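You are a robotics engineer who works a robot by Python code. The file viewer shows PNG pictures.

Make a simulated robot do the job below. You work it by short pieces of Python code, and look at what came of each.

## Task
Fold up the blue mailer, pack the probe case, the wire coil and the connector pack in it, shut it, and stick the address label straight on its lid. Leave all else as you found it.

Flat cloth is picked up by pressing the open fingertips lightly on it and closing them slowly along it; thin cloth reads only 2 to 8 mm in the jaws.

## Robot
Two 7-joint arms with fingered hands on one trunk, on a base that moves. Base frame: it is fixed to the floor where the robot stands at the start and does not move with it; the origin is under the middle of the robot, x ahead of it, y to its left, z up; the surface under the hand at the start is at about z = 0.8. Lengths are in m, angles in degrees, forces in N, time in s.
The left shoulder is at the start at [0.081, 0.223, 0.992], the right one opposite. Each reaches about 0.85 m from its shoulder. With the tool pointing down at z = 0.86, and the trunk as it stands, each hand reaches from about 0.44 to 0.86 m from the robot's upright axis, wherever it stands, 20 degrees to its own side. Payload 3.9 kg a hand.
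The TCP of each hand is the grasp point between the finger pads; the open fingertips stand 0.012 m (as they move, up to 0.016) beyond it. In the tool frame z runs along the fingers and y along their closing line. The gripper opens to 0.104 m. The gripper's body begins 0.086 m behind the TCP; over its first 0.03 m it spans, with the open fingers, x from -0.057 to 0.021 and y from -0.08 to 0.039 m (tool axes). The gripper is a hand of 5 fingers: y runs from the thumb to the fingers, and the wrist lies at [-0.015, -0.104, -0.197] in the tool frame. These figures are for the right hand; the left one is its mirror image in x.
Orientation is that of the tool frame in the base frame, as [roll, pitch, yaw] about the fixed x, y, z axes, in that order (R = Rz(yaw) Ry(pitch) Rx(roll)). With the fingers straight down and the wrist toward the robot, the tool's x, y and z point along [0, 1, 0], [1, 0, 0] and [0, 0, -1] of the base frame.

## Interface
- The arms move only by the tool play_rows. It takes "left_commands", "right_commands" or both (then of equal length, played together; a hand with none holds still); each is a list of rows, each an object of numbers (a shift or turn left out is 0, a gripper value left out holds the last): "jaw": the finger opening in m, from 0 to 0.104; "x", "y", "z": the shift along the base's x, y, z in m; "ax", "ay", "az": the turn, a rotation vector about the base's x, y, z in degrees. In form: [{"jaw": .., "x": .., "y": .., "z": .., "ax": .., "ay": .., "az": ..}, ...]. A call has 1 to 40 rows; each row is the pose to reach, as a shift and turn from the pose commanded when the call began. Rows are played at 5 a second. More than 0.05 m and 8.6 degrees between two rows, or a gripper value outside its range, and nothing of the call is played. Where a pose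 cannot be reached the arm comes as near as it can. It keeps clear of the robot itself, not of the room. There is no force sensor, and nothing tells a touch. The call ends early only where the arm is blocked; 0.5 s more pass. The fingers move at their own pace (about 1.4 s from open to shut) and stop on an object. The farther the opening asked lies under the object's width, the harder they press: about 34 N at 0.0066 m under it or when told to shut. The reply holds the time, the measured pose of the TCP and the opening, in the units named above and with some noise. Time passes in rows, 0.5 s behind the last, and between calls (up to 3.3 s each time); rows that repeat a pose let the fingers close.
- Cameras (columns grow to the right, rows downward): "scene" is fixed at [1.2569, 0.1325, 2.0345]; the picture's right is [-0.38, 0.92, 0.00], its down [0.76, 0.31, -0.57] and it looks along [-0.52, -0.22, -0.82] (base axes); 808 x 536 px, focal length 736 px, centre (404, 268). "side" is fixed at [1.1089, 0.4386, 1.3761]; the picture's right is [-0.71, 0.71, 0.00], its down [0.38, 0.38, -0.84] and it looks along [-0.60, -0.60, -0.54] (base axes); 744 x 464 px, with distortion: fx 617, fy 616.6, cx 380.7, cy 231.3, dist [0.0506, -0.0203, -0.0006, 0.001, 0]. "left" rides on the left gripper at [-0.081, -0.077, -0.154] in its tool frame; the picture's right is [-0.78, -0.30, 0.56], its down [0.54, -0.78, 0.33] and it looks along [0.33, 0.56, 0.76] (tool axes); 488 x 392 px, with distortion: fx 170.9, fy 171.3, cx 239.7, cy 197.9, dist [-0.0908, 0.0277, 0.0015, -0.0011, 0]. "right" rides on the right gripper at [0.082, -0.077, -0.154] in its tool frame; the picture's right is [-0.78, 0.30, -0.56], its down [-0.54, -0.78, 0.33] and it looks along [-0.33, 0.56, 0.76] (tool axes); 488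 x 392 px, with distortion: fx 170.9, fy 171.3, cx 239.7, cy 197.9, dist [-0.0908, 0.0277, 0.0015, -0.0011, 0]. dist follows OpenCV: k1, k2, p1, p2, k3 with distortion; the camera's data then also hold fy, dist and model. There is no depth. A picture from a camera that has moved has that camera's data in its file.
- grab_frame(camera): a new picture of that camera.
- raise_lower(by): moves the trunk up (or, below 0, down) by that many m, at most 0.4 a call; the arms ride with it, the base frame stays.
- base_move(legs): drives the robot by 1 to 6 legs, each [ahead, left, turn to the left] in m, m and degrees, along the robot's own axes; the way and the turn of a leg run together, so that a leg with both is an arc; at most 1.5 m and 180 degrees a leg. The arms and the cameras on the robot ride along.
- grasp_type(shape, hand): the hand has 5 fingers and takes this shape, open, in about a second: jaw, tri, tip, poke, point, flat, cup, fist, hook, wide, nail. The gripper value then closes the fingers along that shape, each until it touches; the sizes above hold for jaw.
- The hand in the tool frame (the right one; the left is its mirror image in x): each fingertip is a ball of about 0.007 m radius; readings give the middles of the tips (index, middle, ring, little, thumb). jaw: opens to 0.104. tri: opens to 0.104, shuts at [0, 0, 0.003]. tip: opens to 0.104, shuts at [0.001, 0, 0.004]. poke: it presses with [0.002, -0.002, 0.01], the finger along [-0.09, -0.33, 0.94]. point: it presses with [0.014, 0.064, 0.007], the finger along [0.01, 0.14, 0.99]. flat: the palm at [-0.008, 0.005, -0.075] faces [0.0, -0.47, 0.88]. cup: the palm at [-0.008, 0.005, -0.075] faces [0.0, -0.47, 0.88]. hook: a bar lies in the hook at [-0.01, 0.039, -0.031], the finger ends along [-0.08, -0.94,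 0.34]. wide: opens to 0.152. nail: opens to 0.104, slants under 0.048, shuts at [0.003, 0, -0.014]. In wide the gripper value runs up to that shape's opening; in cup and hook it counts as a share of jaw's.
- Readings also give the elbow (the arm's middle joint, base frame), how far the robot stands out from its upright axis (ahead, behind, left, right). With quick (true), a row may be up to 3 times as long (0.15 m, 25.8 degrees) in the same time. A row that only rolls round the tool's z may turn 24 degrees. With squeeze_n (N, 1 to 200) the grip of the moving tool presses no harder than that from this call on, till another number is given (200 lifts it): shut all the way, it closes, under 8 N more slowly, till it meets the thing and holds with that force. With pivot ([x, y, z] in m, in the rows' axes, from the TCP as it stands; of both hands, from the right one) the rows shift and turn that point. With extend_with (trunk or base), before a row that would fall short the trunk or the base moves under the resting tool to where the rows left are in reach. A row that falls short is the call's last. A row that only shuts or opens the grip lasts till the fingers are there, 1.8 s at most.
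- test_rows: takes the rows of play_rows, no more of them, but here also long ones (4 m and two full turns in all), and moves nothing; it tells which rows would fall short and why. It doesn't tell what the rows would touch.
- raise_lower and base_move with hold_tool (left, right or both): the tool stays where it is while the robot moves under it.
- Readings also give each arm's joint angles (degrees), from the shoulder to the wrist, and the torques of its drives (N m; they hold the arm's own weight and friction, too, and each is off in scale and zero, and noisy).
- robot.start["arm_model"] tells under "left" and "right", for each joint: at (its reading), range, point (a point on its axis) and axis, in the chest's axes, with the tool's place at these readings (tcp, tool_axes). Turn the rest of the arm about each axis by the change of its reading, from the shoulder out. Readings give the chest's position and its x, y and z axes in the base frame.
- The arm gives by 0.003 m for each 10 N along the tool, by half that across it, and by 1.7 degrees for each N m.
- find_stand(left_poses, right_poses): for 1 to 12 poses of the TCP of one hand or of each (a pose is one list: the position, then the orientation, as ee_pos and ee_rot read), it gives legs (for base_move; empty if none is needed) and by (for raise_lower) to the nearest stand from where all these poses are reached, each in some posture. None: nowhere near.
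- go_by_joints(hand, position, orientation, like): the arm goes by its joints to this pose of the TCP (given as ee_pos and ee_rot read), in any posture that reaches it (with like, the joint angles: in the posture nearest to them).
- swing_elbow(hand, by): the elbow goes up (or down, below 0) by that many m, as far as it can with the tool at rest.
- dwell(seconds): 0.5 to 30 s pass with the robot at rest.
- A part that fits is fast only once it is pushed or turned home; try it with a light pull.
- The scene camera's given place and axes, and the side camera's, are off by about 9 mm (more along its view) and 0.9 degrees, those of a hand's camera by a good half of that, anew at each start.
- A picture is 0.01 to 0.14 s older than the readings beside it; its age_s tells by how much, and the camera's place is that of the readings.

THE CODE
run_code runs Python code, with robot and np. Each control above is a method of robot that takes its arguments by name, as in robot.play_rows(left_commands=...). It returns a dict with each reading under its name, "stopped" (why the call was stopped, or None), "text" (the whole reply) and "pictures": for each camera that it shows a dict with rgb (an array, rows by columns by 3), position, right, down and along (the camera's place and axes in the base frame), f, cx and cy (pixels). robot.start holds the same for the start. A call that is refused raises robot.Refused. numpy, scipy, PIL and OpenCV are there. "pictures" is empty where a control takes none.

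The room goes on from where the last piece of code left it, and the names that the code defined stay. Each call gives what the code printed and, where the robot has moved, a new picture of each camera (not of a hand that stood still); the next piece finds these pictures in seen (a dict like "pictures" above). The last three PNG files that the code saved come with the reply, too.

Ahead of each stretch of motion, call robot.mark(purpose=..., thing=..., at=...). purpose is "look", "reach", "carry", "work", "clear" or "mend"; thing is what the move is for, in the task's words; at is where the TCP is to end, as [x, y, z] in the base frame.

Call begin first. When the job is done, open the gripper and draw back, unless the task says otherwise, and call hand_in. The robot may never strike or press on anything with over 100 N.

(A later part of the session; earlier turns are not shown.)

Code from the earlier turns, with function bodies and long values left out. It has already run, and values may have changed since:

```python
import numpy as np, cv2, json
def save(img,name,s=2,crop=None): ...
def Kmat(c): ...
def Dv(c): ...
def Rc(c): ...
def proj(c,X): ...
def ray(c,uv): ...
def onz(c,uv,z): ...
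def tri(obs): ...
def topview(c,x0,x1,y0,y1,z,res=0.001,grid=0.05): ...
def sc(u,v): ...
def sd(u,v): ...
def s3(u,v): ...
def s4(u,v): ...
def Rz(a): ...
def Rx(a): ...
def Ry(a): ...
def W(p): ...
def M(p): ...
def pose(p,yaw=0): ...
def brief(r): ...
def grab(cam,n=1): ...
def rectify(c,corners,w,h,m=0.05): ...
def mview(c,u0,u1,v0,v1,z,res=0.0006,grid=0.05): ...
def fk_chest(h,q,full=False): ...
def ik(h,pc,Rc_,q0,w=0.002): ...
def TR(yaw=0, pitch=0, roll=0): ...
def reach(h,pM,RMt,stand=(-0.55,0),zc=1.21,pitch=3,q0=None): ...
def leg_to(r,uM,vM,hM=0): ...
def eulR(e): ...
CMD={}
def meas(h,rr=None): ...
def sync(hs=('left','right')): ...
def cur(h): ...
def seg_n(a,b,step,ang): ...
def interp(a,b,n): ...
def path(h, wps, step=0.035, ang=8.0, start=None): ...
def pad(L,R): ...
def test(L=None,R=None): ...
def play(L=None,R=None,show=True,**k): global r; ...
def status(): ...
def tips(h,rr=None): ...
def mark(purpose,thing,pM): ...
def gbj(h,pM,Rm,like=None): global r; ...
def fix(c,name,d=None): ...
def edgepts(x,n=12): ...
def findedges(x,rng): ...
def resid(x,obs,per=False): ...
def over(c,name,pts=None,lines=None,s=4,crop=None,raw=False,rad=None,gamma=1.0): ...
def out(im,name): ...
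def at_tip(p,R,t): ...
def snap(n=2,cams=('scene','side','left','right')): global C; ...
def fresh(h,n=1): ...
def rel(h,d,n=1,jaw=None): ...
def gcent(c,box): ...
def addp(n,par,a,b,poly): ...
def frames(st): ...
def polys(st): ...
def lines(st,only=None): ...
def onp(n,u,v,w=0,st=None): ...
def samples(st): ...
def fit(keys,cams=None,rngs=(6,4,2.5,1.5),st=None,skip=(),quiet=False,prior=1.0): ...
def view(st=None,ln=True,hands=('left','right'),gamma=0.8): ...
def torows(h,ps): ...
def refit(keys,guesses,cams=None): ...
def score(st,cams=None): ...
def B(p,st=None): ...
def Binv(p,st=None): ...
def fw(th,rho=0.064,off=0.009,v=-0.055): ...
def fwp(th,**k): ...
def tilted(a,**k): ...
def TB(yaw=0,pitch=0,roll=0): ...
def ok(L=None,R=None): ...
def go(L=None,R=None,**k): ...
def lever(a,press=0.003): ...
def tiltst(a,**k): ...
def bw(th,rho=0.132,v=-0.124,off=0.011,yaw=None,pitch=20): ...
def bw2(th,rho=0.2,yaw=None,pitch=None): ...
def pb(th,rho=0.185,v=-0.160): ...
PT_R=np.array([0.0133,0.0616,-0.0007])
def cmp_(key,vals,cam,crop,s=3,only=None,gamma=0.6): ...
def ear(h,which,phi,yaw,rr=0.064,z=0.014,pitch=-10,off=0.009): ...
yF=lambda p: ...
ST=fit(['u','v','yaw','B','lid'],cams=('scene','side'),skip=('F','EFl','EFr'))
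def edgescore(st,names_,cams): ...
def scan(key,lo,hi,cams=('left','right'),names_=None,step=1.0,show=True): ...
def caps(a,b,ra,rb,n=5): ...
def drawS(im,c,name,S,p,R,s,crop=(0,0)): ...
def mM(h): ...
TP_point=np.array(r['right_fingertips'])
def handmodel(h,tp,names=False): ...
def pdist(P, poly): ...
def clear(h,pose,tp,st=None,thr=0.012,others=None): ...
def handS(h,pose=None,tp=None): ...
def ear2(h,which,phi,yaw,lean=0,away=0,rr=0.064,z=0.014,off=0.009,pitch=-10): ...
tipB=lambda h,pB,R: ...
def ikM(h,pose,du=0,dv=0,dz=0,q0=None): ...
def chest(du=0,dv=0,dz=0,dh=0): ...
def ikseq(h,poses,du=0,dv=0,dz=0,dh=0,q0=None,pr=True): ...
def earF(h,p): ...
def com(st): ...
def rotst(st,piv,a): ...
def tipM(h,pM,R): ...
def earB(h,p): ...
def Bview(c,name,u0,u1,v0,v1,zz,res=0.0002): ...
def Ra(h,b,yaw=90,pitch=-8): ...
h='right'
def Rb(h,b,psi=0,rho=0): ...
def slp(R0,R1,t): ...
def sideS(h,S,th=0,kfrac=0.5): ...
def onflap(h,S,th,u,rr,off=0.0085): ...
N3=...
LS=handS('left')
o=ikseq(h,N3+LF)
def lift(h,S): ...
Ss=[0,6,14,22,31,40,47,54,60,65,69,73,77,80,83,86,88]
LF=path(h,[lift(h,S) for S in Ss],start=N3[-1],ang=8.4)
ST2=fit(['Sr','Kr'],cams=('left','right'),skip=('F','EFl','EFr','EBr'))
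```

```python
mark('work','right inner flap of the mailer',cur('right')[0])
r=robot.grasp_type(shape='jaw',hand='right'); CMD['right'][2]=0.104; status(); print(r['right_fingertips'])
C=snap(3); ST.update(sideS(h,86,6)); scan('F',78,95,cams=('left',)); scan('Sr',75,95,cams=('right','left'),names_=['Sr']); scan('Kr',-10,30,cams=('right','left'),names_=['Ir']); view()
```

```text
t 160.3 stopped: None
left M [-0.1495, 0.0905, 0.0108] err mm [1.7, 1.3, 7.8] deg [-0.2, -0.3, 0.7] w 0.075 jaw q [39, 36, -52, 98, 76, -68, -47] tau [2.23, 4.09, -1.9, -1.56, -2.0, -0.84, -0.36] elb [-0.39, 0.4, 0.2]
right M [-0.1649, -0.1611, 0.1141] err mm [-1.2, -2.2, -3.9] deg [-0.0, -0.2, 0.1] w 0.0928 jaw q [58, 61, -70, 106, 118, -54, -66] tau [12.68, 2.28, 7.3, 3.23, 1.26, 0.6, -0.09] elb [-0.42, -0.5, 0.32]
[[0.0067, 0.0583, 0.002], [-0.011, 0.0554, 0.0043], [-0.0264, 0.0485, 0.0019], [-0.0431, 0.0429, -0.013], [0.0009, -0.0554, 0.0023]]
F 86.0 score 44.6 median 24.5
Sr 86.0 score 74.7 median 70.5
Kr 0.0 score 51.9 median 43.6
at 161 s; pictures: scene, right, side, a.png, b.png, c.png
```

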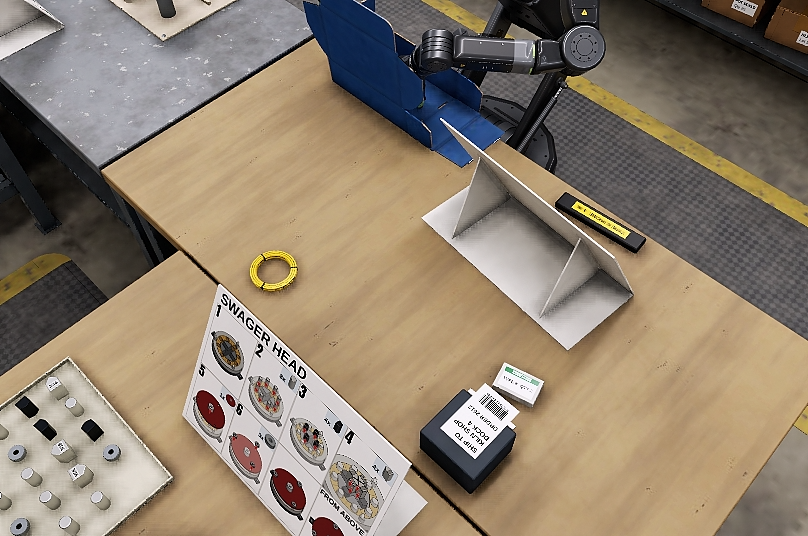

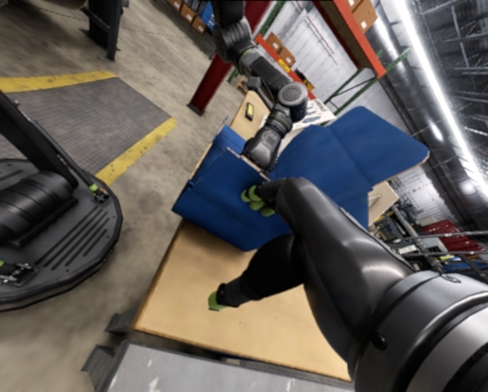

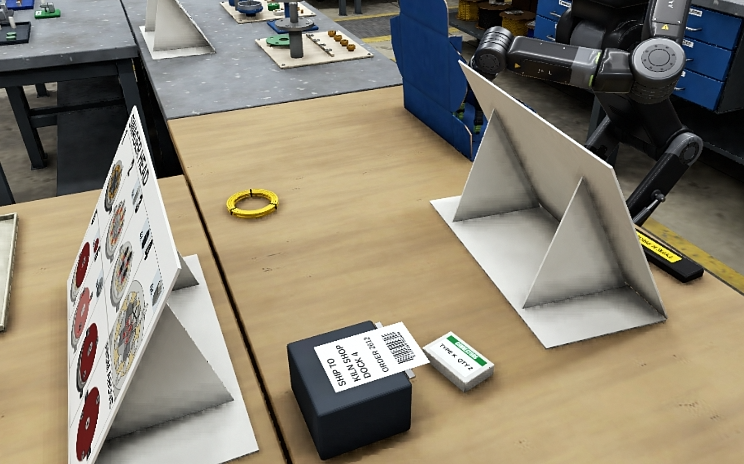

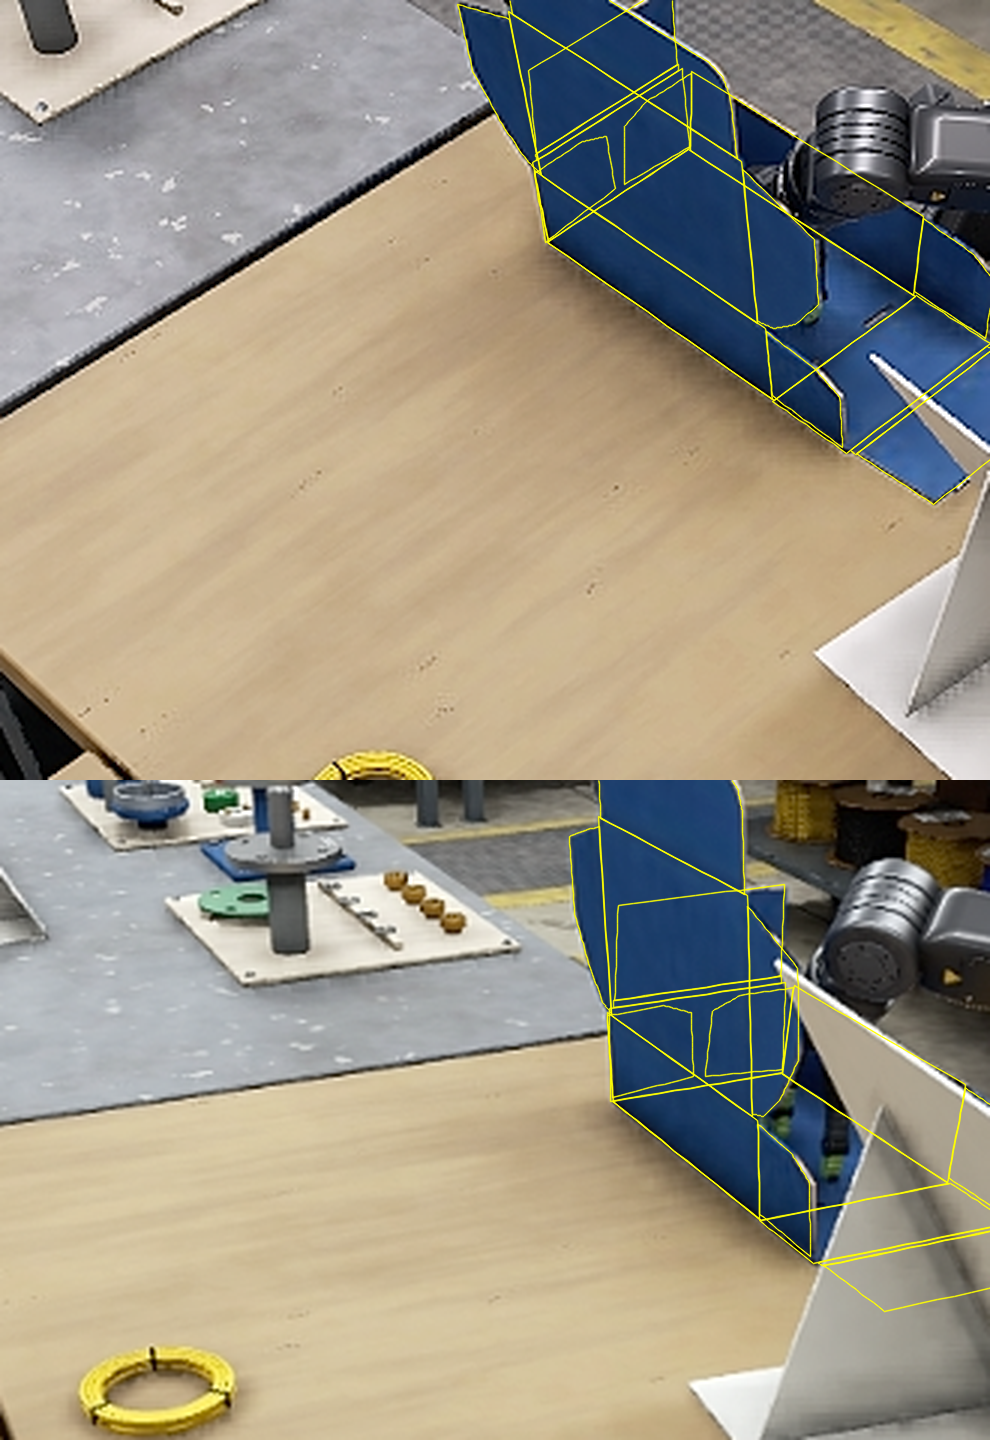

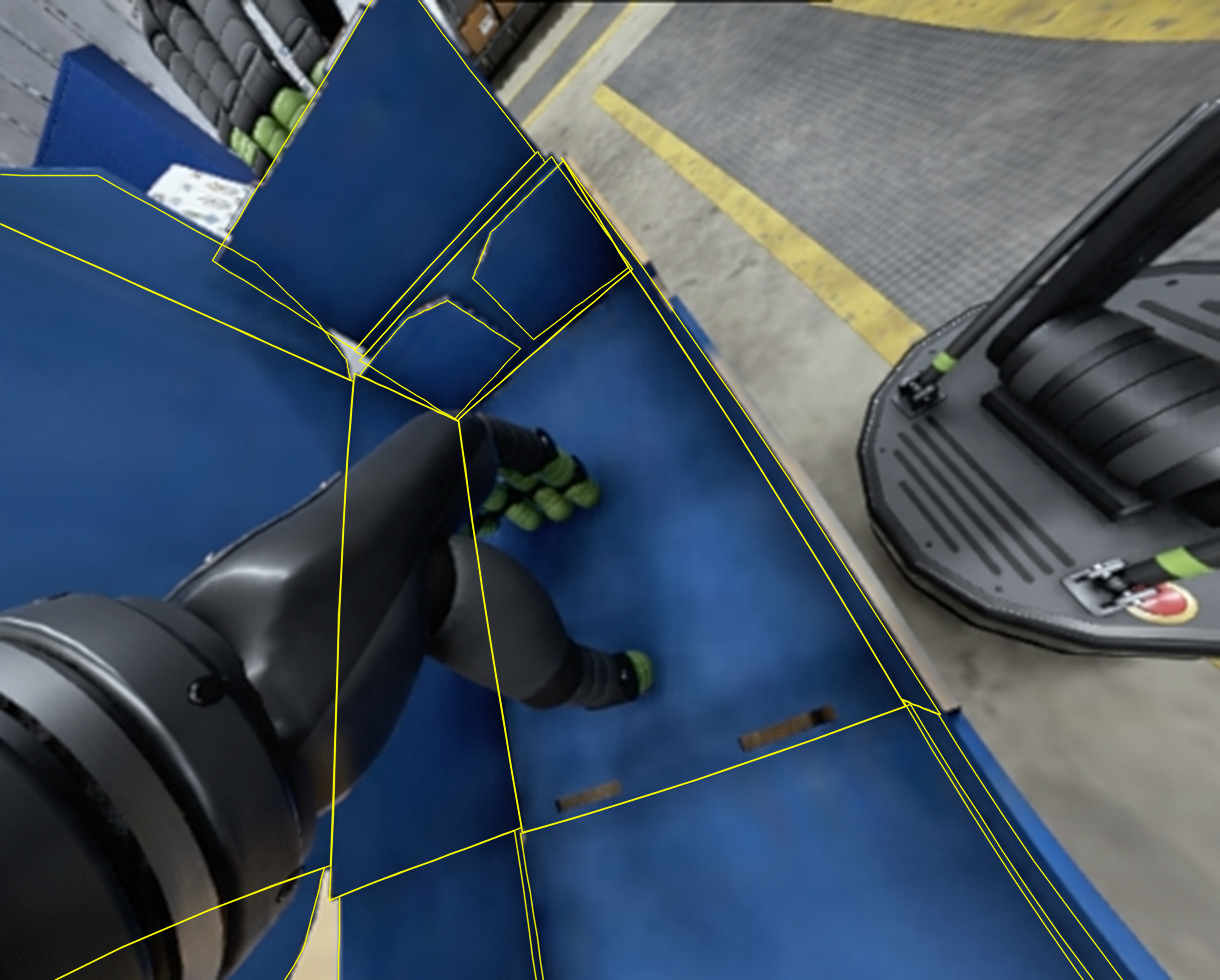

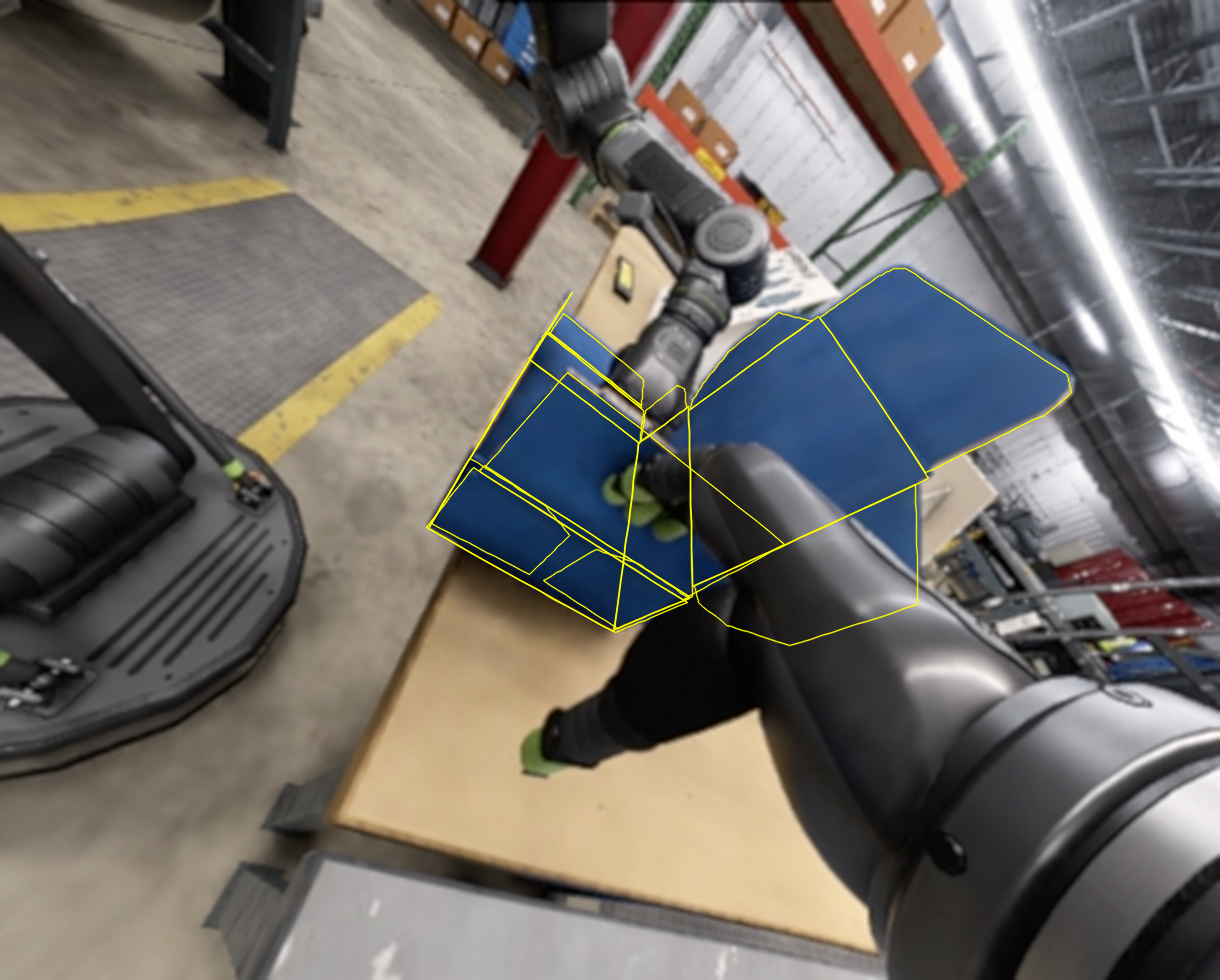

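```python
sync(['right'])
def jawtips(h,w):
    t=np.array([[0.0065,w/2+0.0073,0.004],[-0.011,w/2+0.0065,0.004],[-0.027,w/2+0.0075,0.0],[-0.0425,w/2+0.008,-0.013],[0,-w/2-0.008,0.0027]])
    return t*[1 if h=='right' else -1,1,1]
def rollp(h,th,u=-0.018,rr=0.05,S=90.0,w=None):
    s=-1 if h=='right' else 1
    f=Binv(onflap(h,S,th,u,rr))
    if th<95:
        pit=np.interp(th,[-5,30,60,90],[15,22,25,25]); w_=np.interp(th,[-5,45],[0.1,0.056])
    else:
        tz=np.interp(th,[90,100,120,150,180],[0.060,0.057,0.052,0.043,0.031]); tv=s*0.139
        dv=abs(f[1]-tv); dz=f[2]-tz; pit=np.degrees(np.arctan2(dz,dv)); w_=np.hypot(dv,dz)-0.015
    R=TB(-s*90,pit)
    return (at_tip(B(f),R,[0,w_/2+0.007,0.004]),R,w_ if w is None else w)
LS=handS('left')
for th in(0,15,30,45,60,75,90,100,110,120,130,140,150,160,170,180):
    a=rollp(h,th); st=sideS(h,90,th); st['z']=0
    print(th,np.round(Binv(a[0]),4),round(a[2],4),round(np.degrees(np.arcsin(a[1][2,1])),1),clear(h,a,jawtips(h,a[2]),st,thr=0.008,others={'L':LS}),clear('left',mM('left'),r['left_fingertips'],st,thr=0.02)[1:])
```

```text
0 [-0.018  -0.1928  0.1212] 0.0956 16.0 ['Ir:iT -2'] []
15 [-0.018  -0.1719  0.121 ] 0.0824 19.0 ['Ir:iT -2'] []
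30 [-0.018  -0.1514  0.118 ] 0.0692 22.0 ['Ir:iT -2'] []
45 [-0.018  -0.1326  0.1131] 0.056 23.5 ['Ir:iT -3'] []
60 [-0.018  -0.1219  0.1029] 0.056 25.0 ['Ir:iT -3'] []
75 [-0.018  -0.1142  0.0912] 0.056 25.0 ['EFr:tT 8', 'Sr:tT 5', 'Kr:tT 6', 'Ir:mT -3'] []
90 [-0.018  -0.1097  0.0781] 0.056 25.0 ['EFr:tT 3', 'Sr:tT 1', 'Ir:mT -3'] []
100 [-0.018  -0.108   0.0725] 0.0528 19.9 ['EFr:tT 1', 'Sr:tT -1', 'Kr:t2 8', 'Ir:mT -3'] []
110 [-0.018  -0.1079  0.0667] 0.0504 14.5 ['EFr:tT 1', 'Sr:tT -1', 'Kr:t2 7', 'Ir:mT -3'] []
120 [-0.018  -0.1085  0.061 ] 0.047 9.1 ['EFr:tT 1', 'Sr:tT -1', 'Kr:t2 7', 'Ir:mT -3'] []
130 [-0.018  -0.11    0.0552] 0.0429 4.4 ['EFr:tT 1', 'Sr:tT -1', 'Kr:t2 5', 'Ir:mT -3'] []
140 [-0.018  -0.1121  0.0499] 0.0378 -0.3 ['EFr:tT 0', 'Sr:tT -2', 'Kr:t2 4', 'Ir:mT -3'] []
150 [-0.018  -0.1148  0.0449] 0.0318 -4.9 ['EFr:tT 0', 'Sr:tT -2', 'Kr:t2 4', 'Ir:mT -3'] []
160 [-0.018  -0.1182  0.0401] 0.0249 -8.0 ['EFr:tT 0', 'Sr:tT -2', 'Kr:t2 3', 'Ir:mT -2'] []
170 [-0.018 -0.122  0.036] 0.017 -10.3 ['EFr:tT 0', 'Sr:tT -2', 'Kr:t2 4', 'Ir:mT -2'] []
180 [-0.018  -0.1262  0.0326] 0.0084 -11.1 ['EFr:tT 0', 'EBr:rT 7', 'Sr:tT -2', 'Kr:t1 5', 'Ir:mT -2'] []
at 161 s; pictures: none, as the robot has not moved
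```

```python
RO=path(h,[rollp(h,th) for th in(-2,12,26,40,54,68,80,90)])
mark('work','right inner flap of the mailer',rollp(h,180)[0])
go(None,RO)
C=snap(3); ST.update(sideS(h,90,90))
ST2=fit(['u','v','yaw','B','lid'],cams=('scene','side'),skip=('F','EFl','EFr','EBr','Sr','Kr','Ir')); ST.update({k:ST2[k] for k in('u','v','yaw','B','lid')})
print(Binv(tips('right')[0]),Binv(tips('right')[4])); view()
```

```text
t 162.7 stopped: None
left M [-0.1495, 0.0906, 0.0108] err mm [1.7, 1.4, 7.8] deg [-0.2, -0.3, 0.7] w 0.0751 jaw q [39, 36, -52, 98, 76, -68, -48] tau [2.51, 3.81, -2.39, -1.53, -2.18, -0.9, -0.31] elb [-0.39, 0.4, 0.2]
right M [-0.166, -0.0634, 0.0816] err mm [0.2, 1.8, 3.0] deg [0.0, 0.2, -0.2] w 0.0575 jaw q [51, 49, -70, 102, 118, -44, -69] tau [11.58, 2.67, 6.2, 3.66, 0.88, 0.39, -0.07] elb [-0.4, -0.45, 0.27]
{'u': -0.1482, 'v': 0.0449, 'yaw': -0.06, 'B': (84.9, 64), 'lid': (0.4, 3)} [('scene', 105, 0.21), ('side', 113, 0.16)]
[-0.02355394 -0.07515008  0.09238402] [-0.01855574 -0.14060265  0.06373113]
at 163 s; pictures: scene, right, side, a.png, b.png, c.png
```

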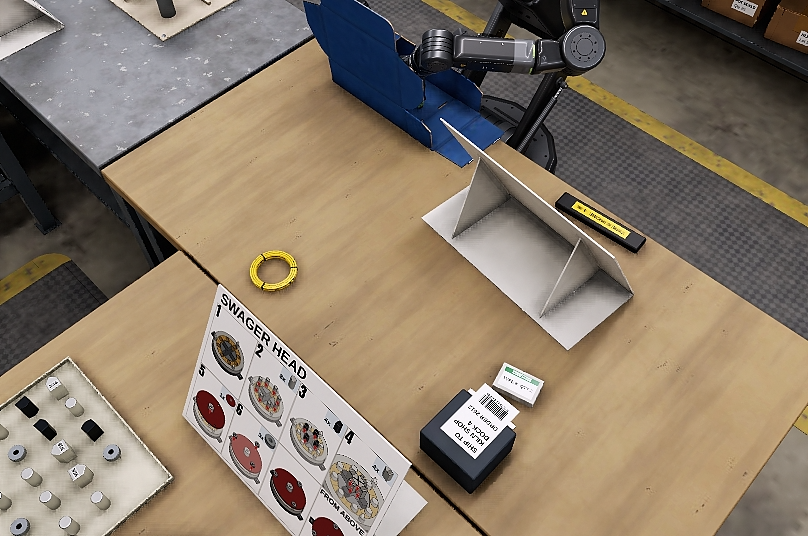

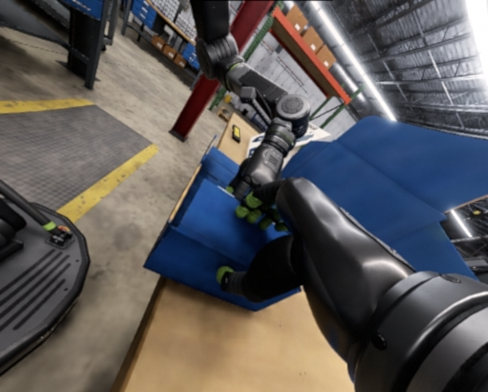

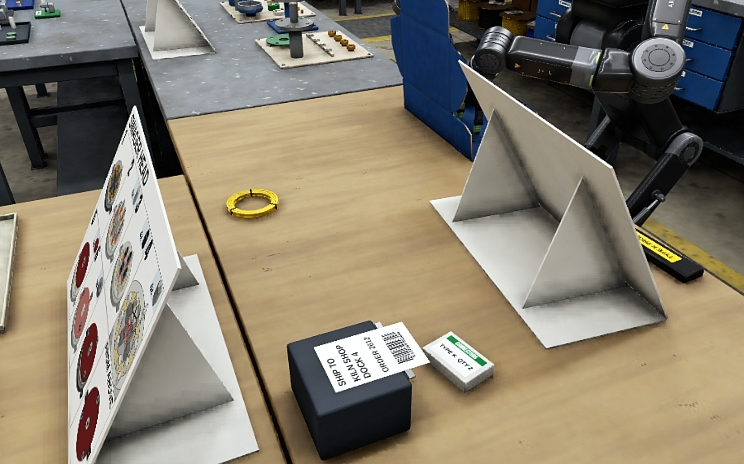

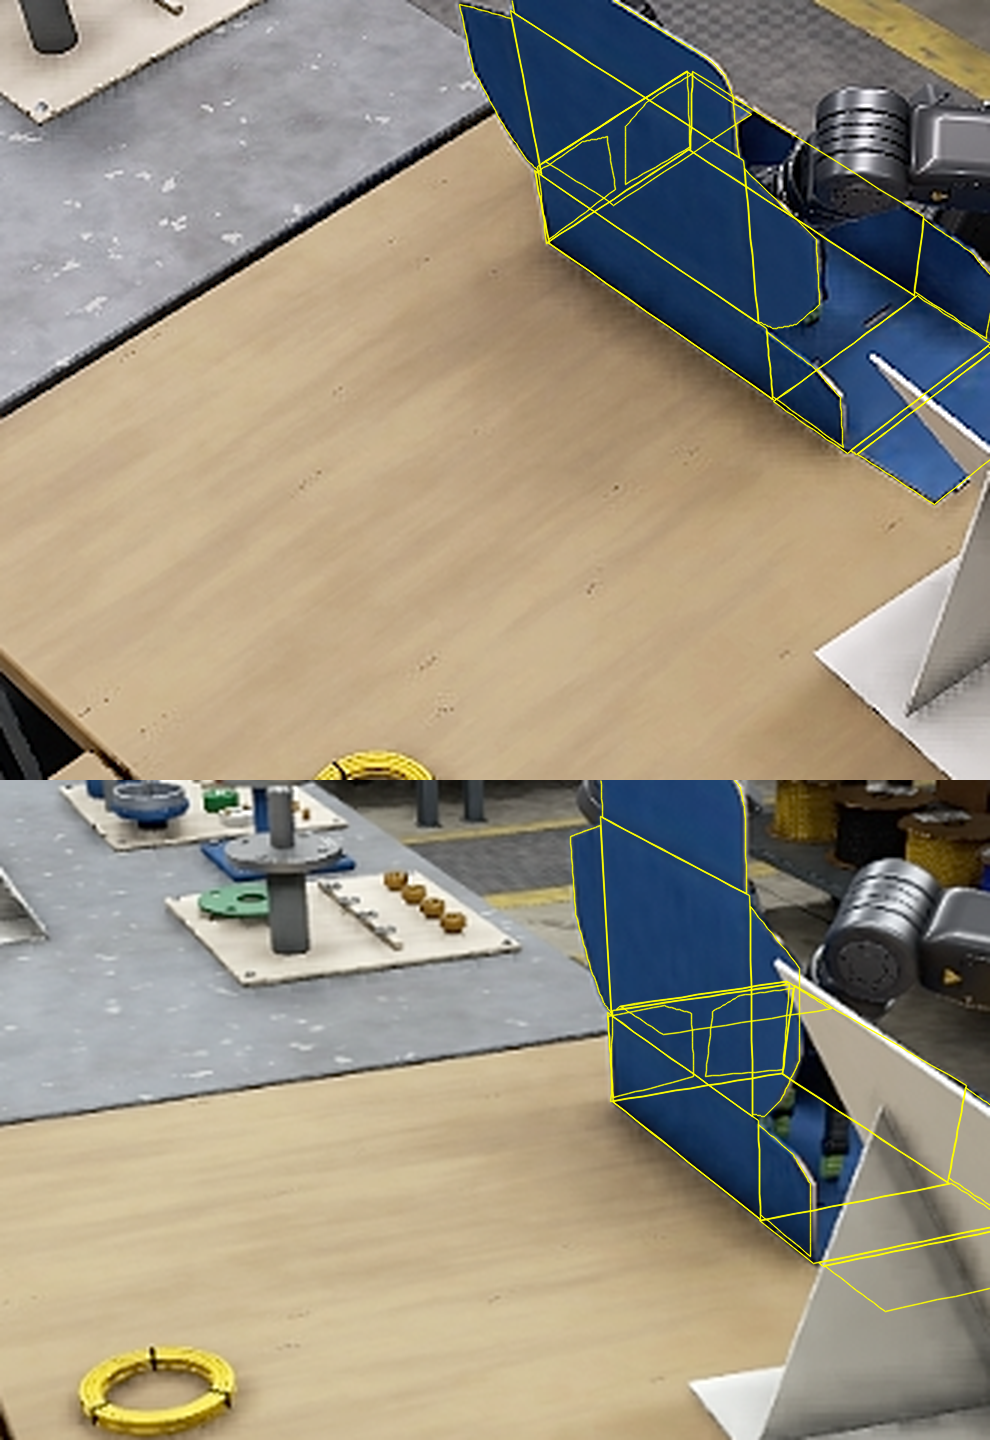

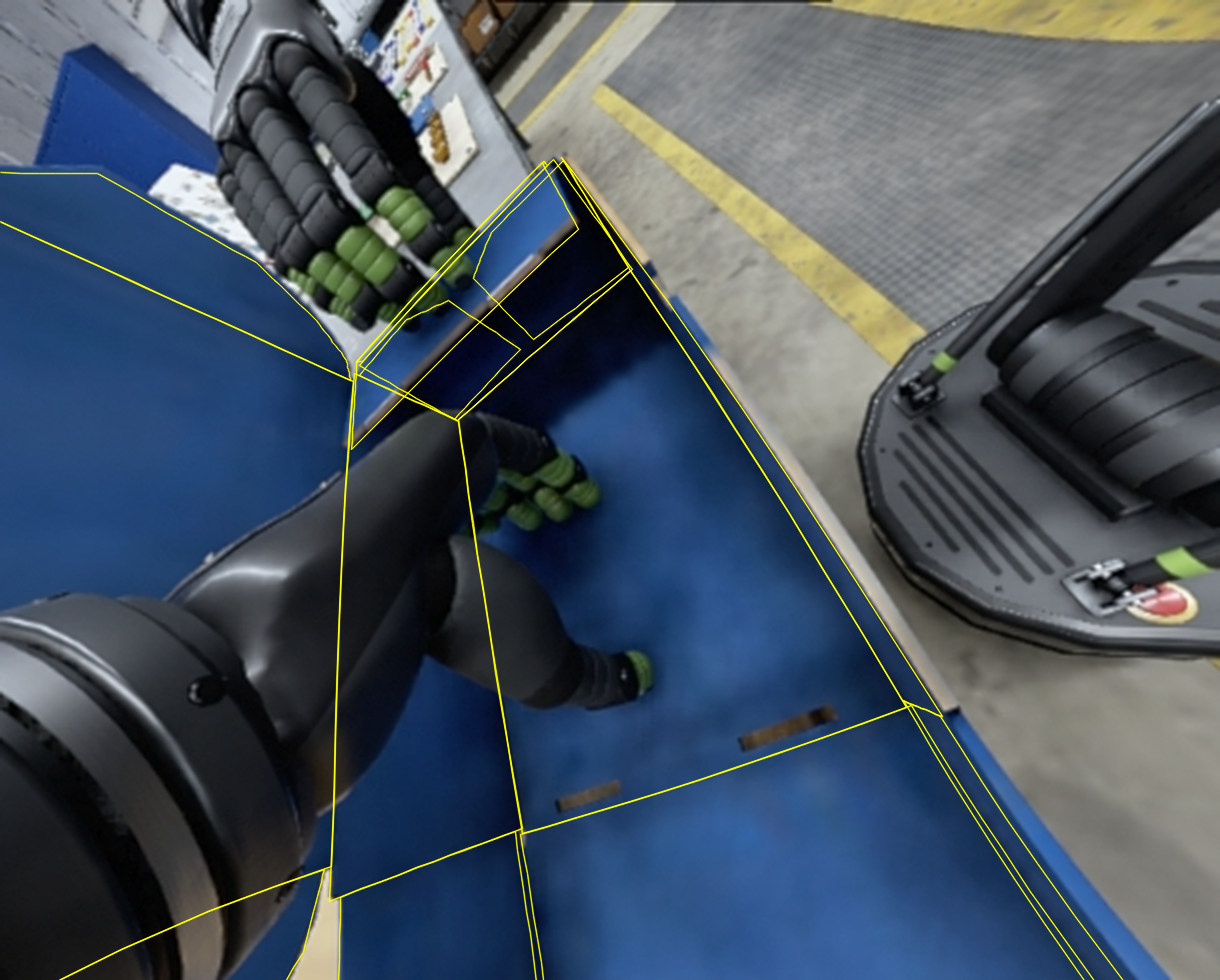

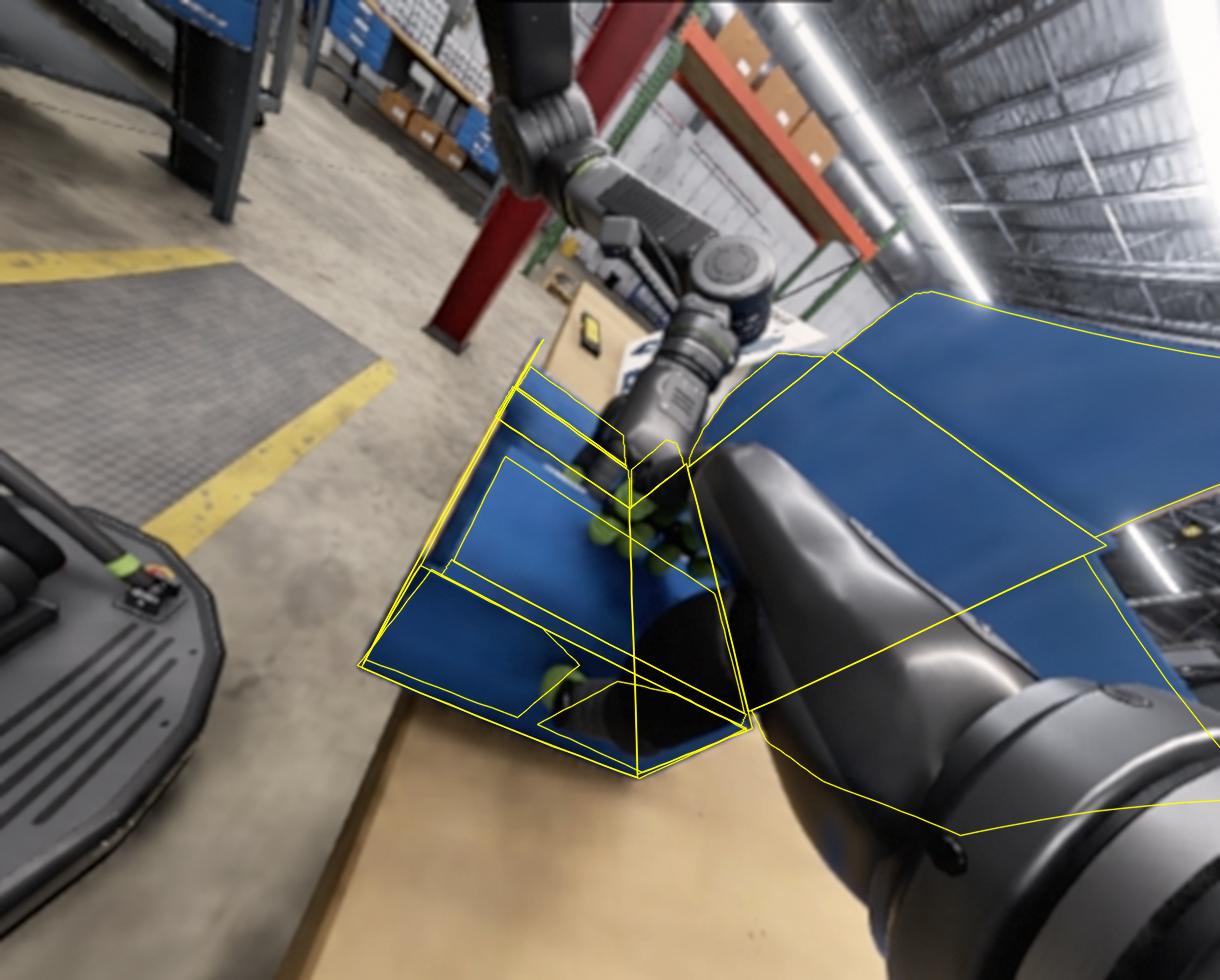

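```python
def sh(a,d): return (a[0]+np.array(d),a[1],a[2])
RO=[sh(rollp(h,th),[0,-0.001,-0.002]) for th in(100,112,124,135,145,154,162)]
print([round(a[2],4) for a in RO])
go(None,RO,squeeze_n=30)
C=snap(3); ST.update(sideS(h,90,160))
ST2=fit(['u','v','yaw','B','lid'],cams=('scene','side'),skip=('F','EFl','EFr','EBr','Sr','Kr','Ir')); ST.update({k:ST2[k] for k in('u','v','yaw','B','lid')})
print(Binv(tips('right')[0]),Binv(tips('right')[4]))
def zoomL(cr=(120,30,290,200),s=6,nm='left',ln=None,g=0.6): return over(C[nm],nm,s=s,crop=cr,gamma=g,lines=ln)
out(np.hstack([zoomL(),zoomL(ln=lines(ST))]),'a.png'); out(over(C['right'],'right',s=2.5,gamma=0.7),'b.png')
```

```text
[np.float64(0.0528), np.float64(0.0498), np.float64(0.0455), np.float64(0.0404), np.float64(0.0349), np.float64(0.0292), np.float64(0.0234)]
t 164.7 stopped: None
left M [-0.15, 0.0902, 0.0108] err mm [1.2, 1.0, 7.8] deg [-0.2, -0.6, 0.7] w 0.0754 jaw q [39, 36, -52, 98, 76, -68, -48] tau [2.6, 3.23, -1.64, -0.14, -1.03, -0.9, -0.26] elb [-0.39, 0.4, 0.2]
right M [-0.1632, -0.0778, 0.046] err mm [3.1, -2.8, 8.3] deg [-0.2, -0.2, -0.7] w 0.0276 jaw q [72, 40, -91, 104, 83, -55, -28] tau [8.35, -2.74, 1.92, 1.31, -0.13, 1.35, -0.36] elb [-0.32, -0.41, 0.32]
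{'u': -0.1481, 'v': 0.0448, 'yaw': -0.02, 'B': (86.1, 72), 'lid': (-0.1, 5)} [('scene', 122, 0.18), ('side', 125, 0.17)]
[-0.01993943 -0.10930249  0.04172951] [-0.01529902 -0.1373741   0.04643814]
at 165 s; pictures: scene, right, side, b.png
```

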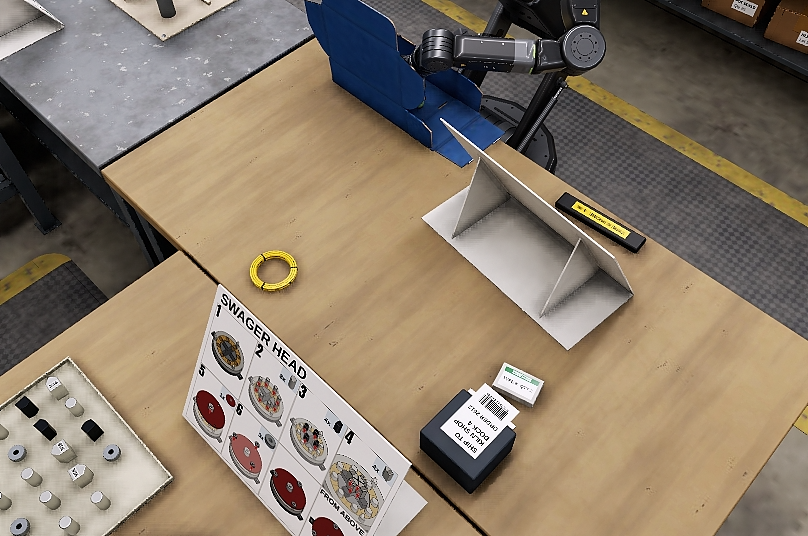

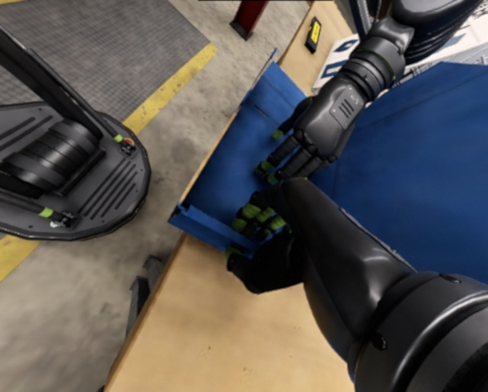

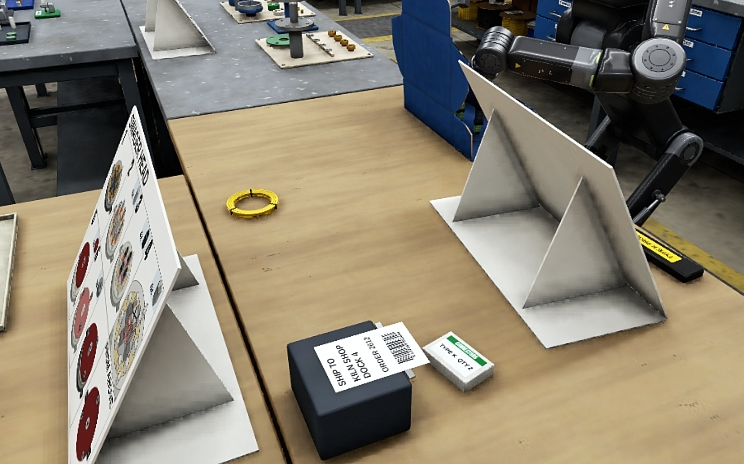

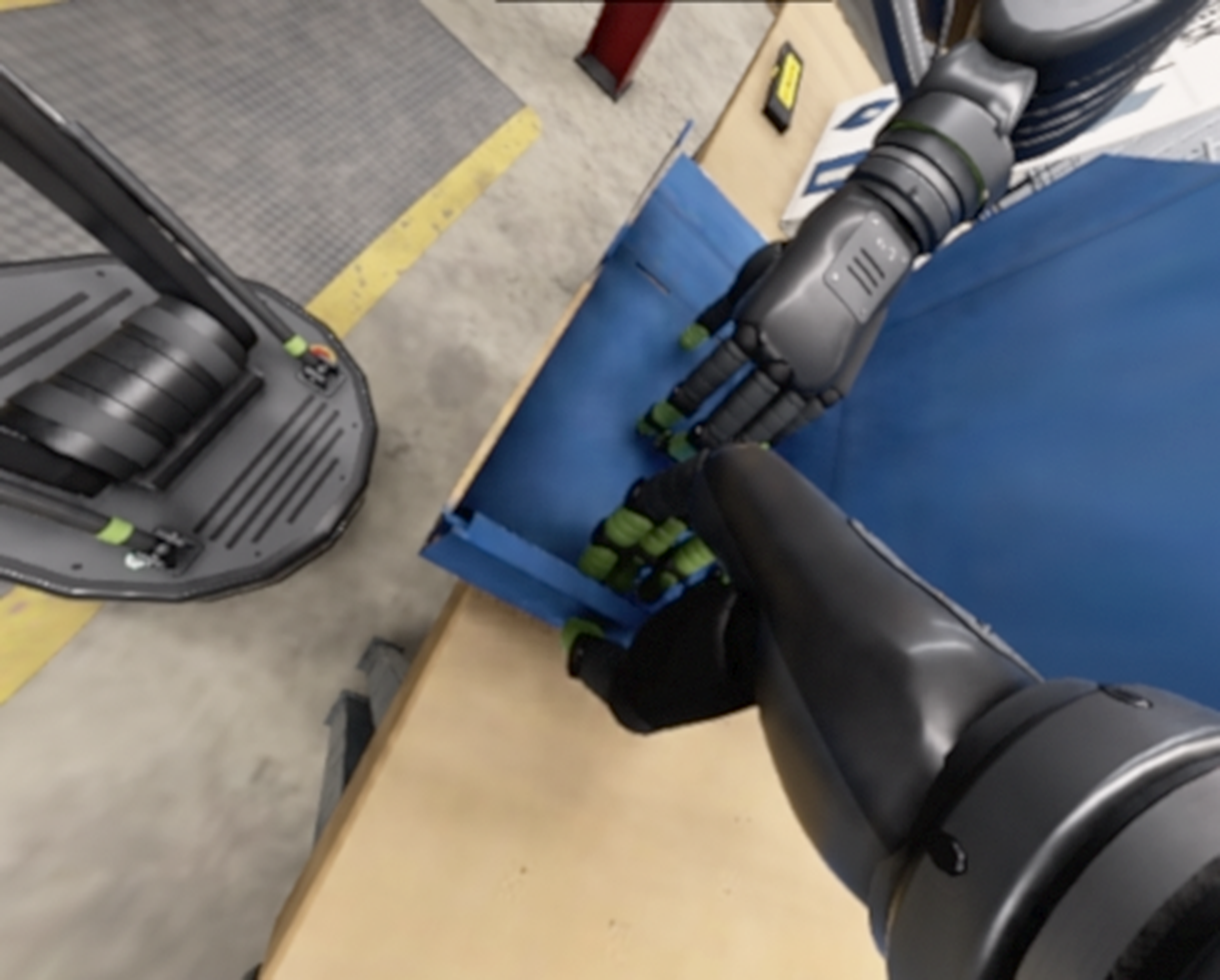

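```python
print(np.round([Binv(t) for t in tips('right')],4)); print(r['right_fingertips'])
out(zoomL(s=7,cr=(120,30,290,190)),'c.png'); out(over(C['right'],'right',s=7,crop=(150,170,310,300),gamma=0.6),'d.png')
im=zoomL(s=7,cr=(120,30,290,190),ln=lines(sideS(h,90,170))); out(im,'e.png')
```

```text
[[-0.0199 -0.1093  0.0417]
 [-0.0037 -0.1067  0.0409]
 [ 0.0124 -0.1041  0.0424]
 [ 0.0277 -0.1008  0.0547]
 [-0.0153 -0.1374  0.0464]]
[[0.0051, 0.0137, 0.0017], [-0.0111, 0.0166, 0.0022], [-0.0272, 0.0191, 0.0003], [-0.0425, 0.0207, -0.0123], [0.0001, -0.0147, 0.0013]]
at 165 s; pictures: c.png, d.png, e.png
```

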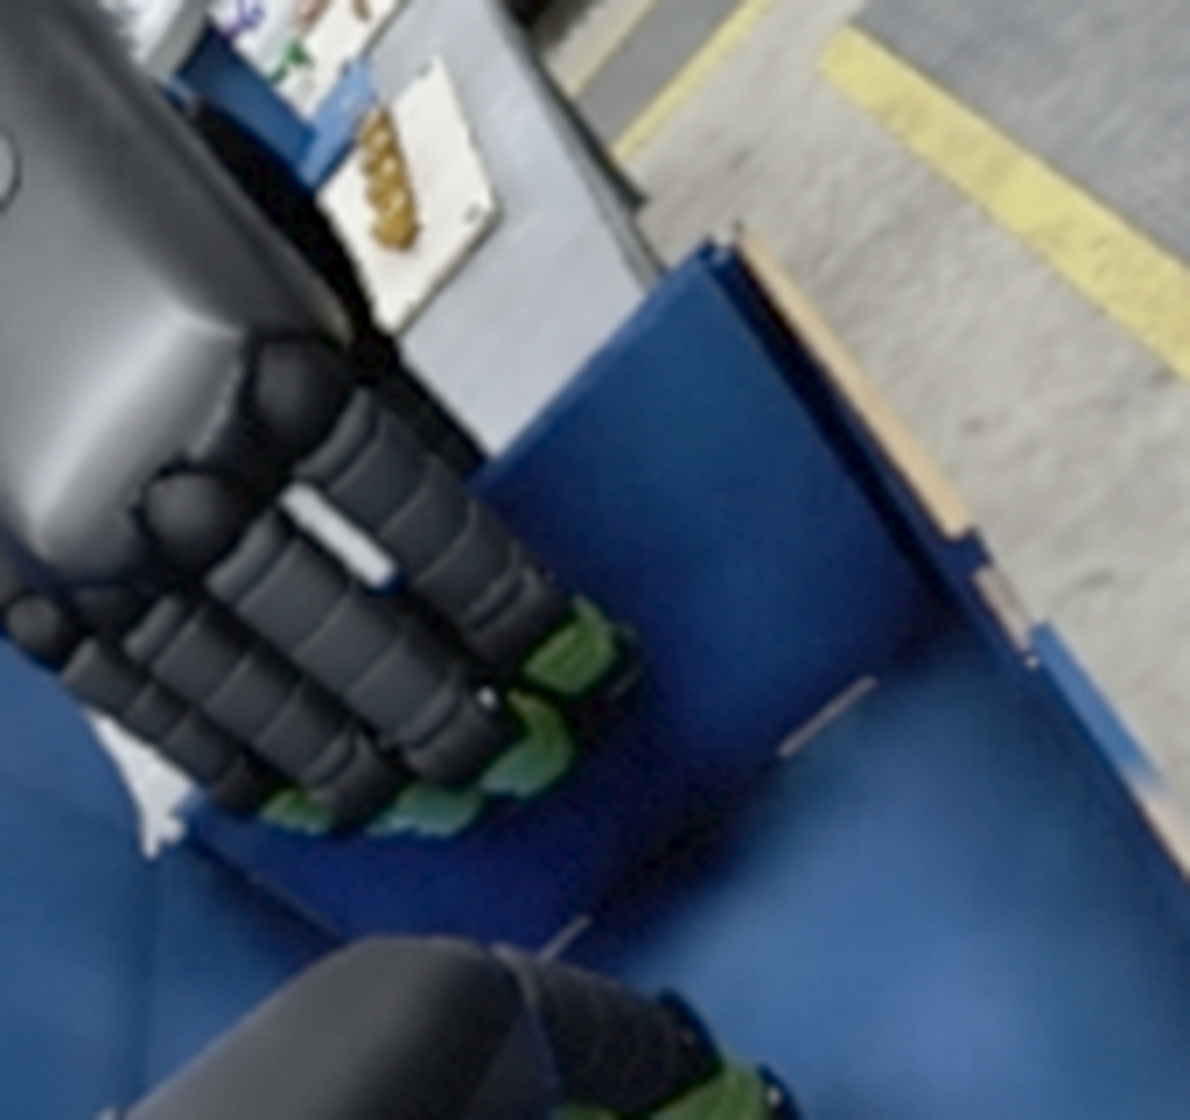

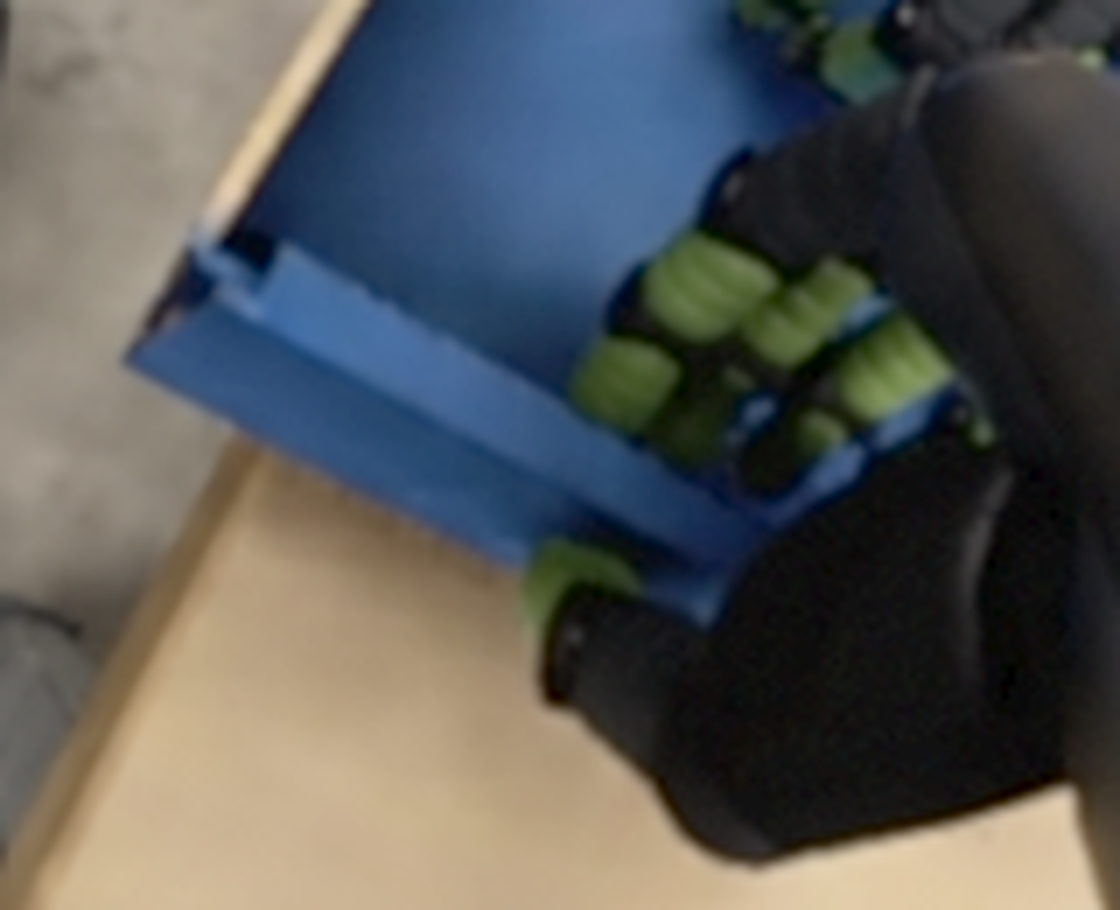

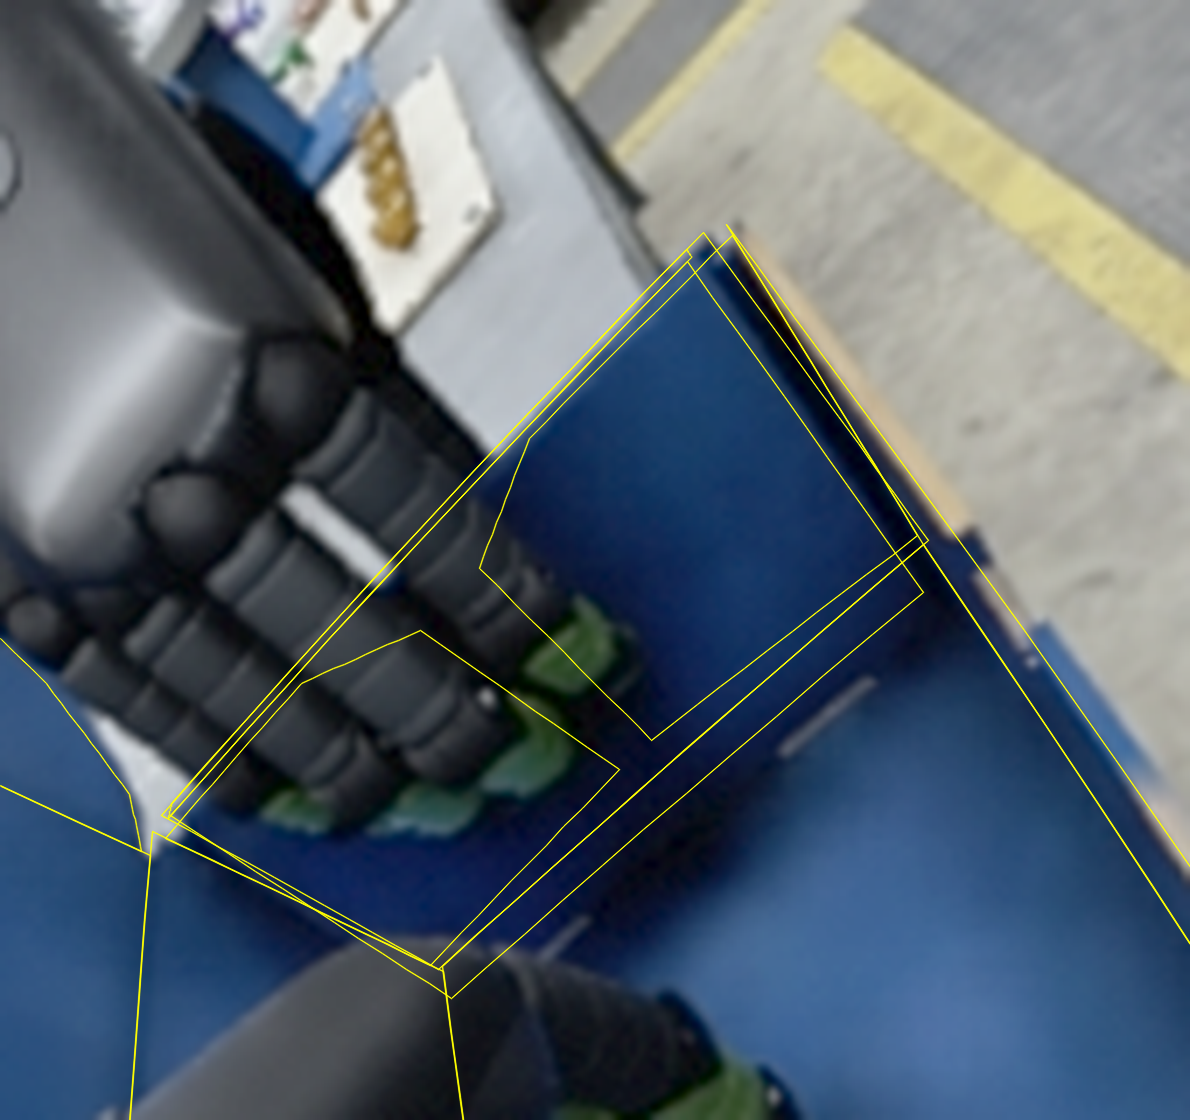

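```python
R_=cur('right')[1]
RO=path(h,[(B([-0.016,-0.1215,0.0425]),R_,0.018,-1),(B([-0.016,-0.124,0.044]),R_,0.011,-1),(B([-0.016,-0.126,0.044]),R_,0.004,-1),(B([-0.016,-0.1265,0.044]),R_,0.0,-1),(B([-0.016,-0.1265,0.044]),R_,0.0,-2)])
go(None,RO,squeeze_n=30)
C=snap(3); ST.update(sideS(h,90,180))
ST2=fit(['u','v','yaw','B','lid'],cams=('scene','side'),skip=('F','EFl','EFr','EBr','Sr','Kr','Ir')); ST.update({k:ST2[k] for k in('u','v','yaw','B','lid')})
print(np.round([Binv(t) for t in tips('right')],4)); print(r['right_fingertips'])
out(zoomL(s=7,cr=(120,30,290,190)),'c.png'); out(over(C['right'],'right',s=7,crop=(150,170,310,300),gamma=0.6),'d.png')
im=zoomL(s=7,cr=(120,30,290,190),ln=lines(ST)); out(im,'e.png')
```

```text
t 166.0 stopped: None
left M [-0.1497, 0.0905, 0.0115] err mm [1.5, 1.3, 8.5] deg [-0.1, -0.3, 0.6] w 0.0752 jaw q [39, 36, -52, 98, 76, -68, -48] tau [2.07, 4.91, -2.34, -1.78, -2.41, -0.94, -0.45] elb [-0.39, 0.4, 0.2]
right M [-0.1639, -0.08, 0.0481] err mm [0.2, 1.7, 3.6] deg [0.2, -0.0, -0.2] w 0.0193 jaw q [72, 40, -91, 104, 85, -54, -30] tau [13.36, -1.08, 4.86, 1.16, -0.15, 0.49, -0.2] elb [-0.32, -0.42, 0.32]
{'u': -0.1481, 'v': 0.0448, 'yaw': -0.04, 'B': (86.1, 79), 'lid': (0.0, 5)} [('scene', 131, 0.17), ('side', 125, 0.16)]
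[[-0.0203 -0.1113  0.0437]
 [-0.0048 -0.109   0.0436]
 [ 0.0123 -0.1107  0.0453]
 [ 0.027  -0.1076  0.0577]
 [-0.0168 -0.1375  0.0483]]
[[0.0046, 0.0139, 0.0019], [-0.0109, 0.0162, 0.0017], [-0.028, 0.0143, 0.0002], [-0.0427, 0.0157, -0.0125], [0.001, -0.0127, 0.0011]]
at 166 s; pictures: scene, right, side, c.png, d.png, e.png
```

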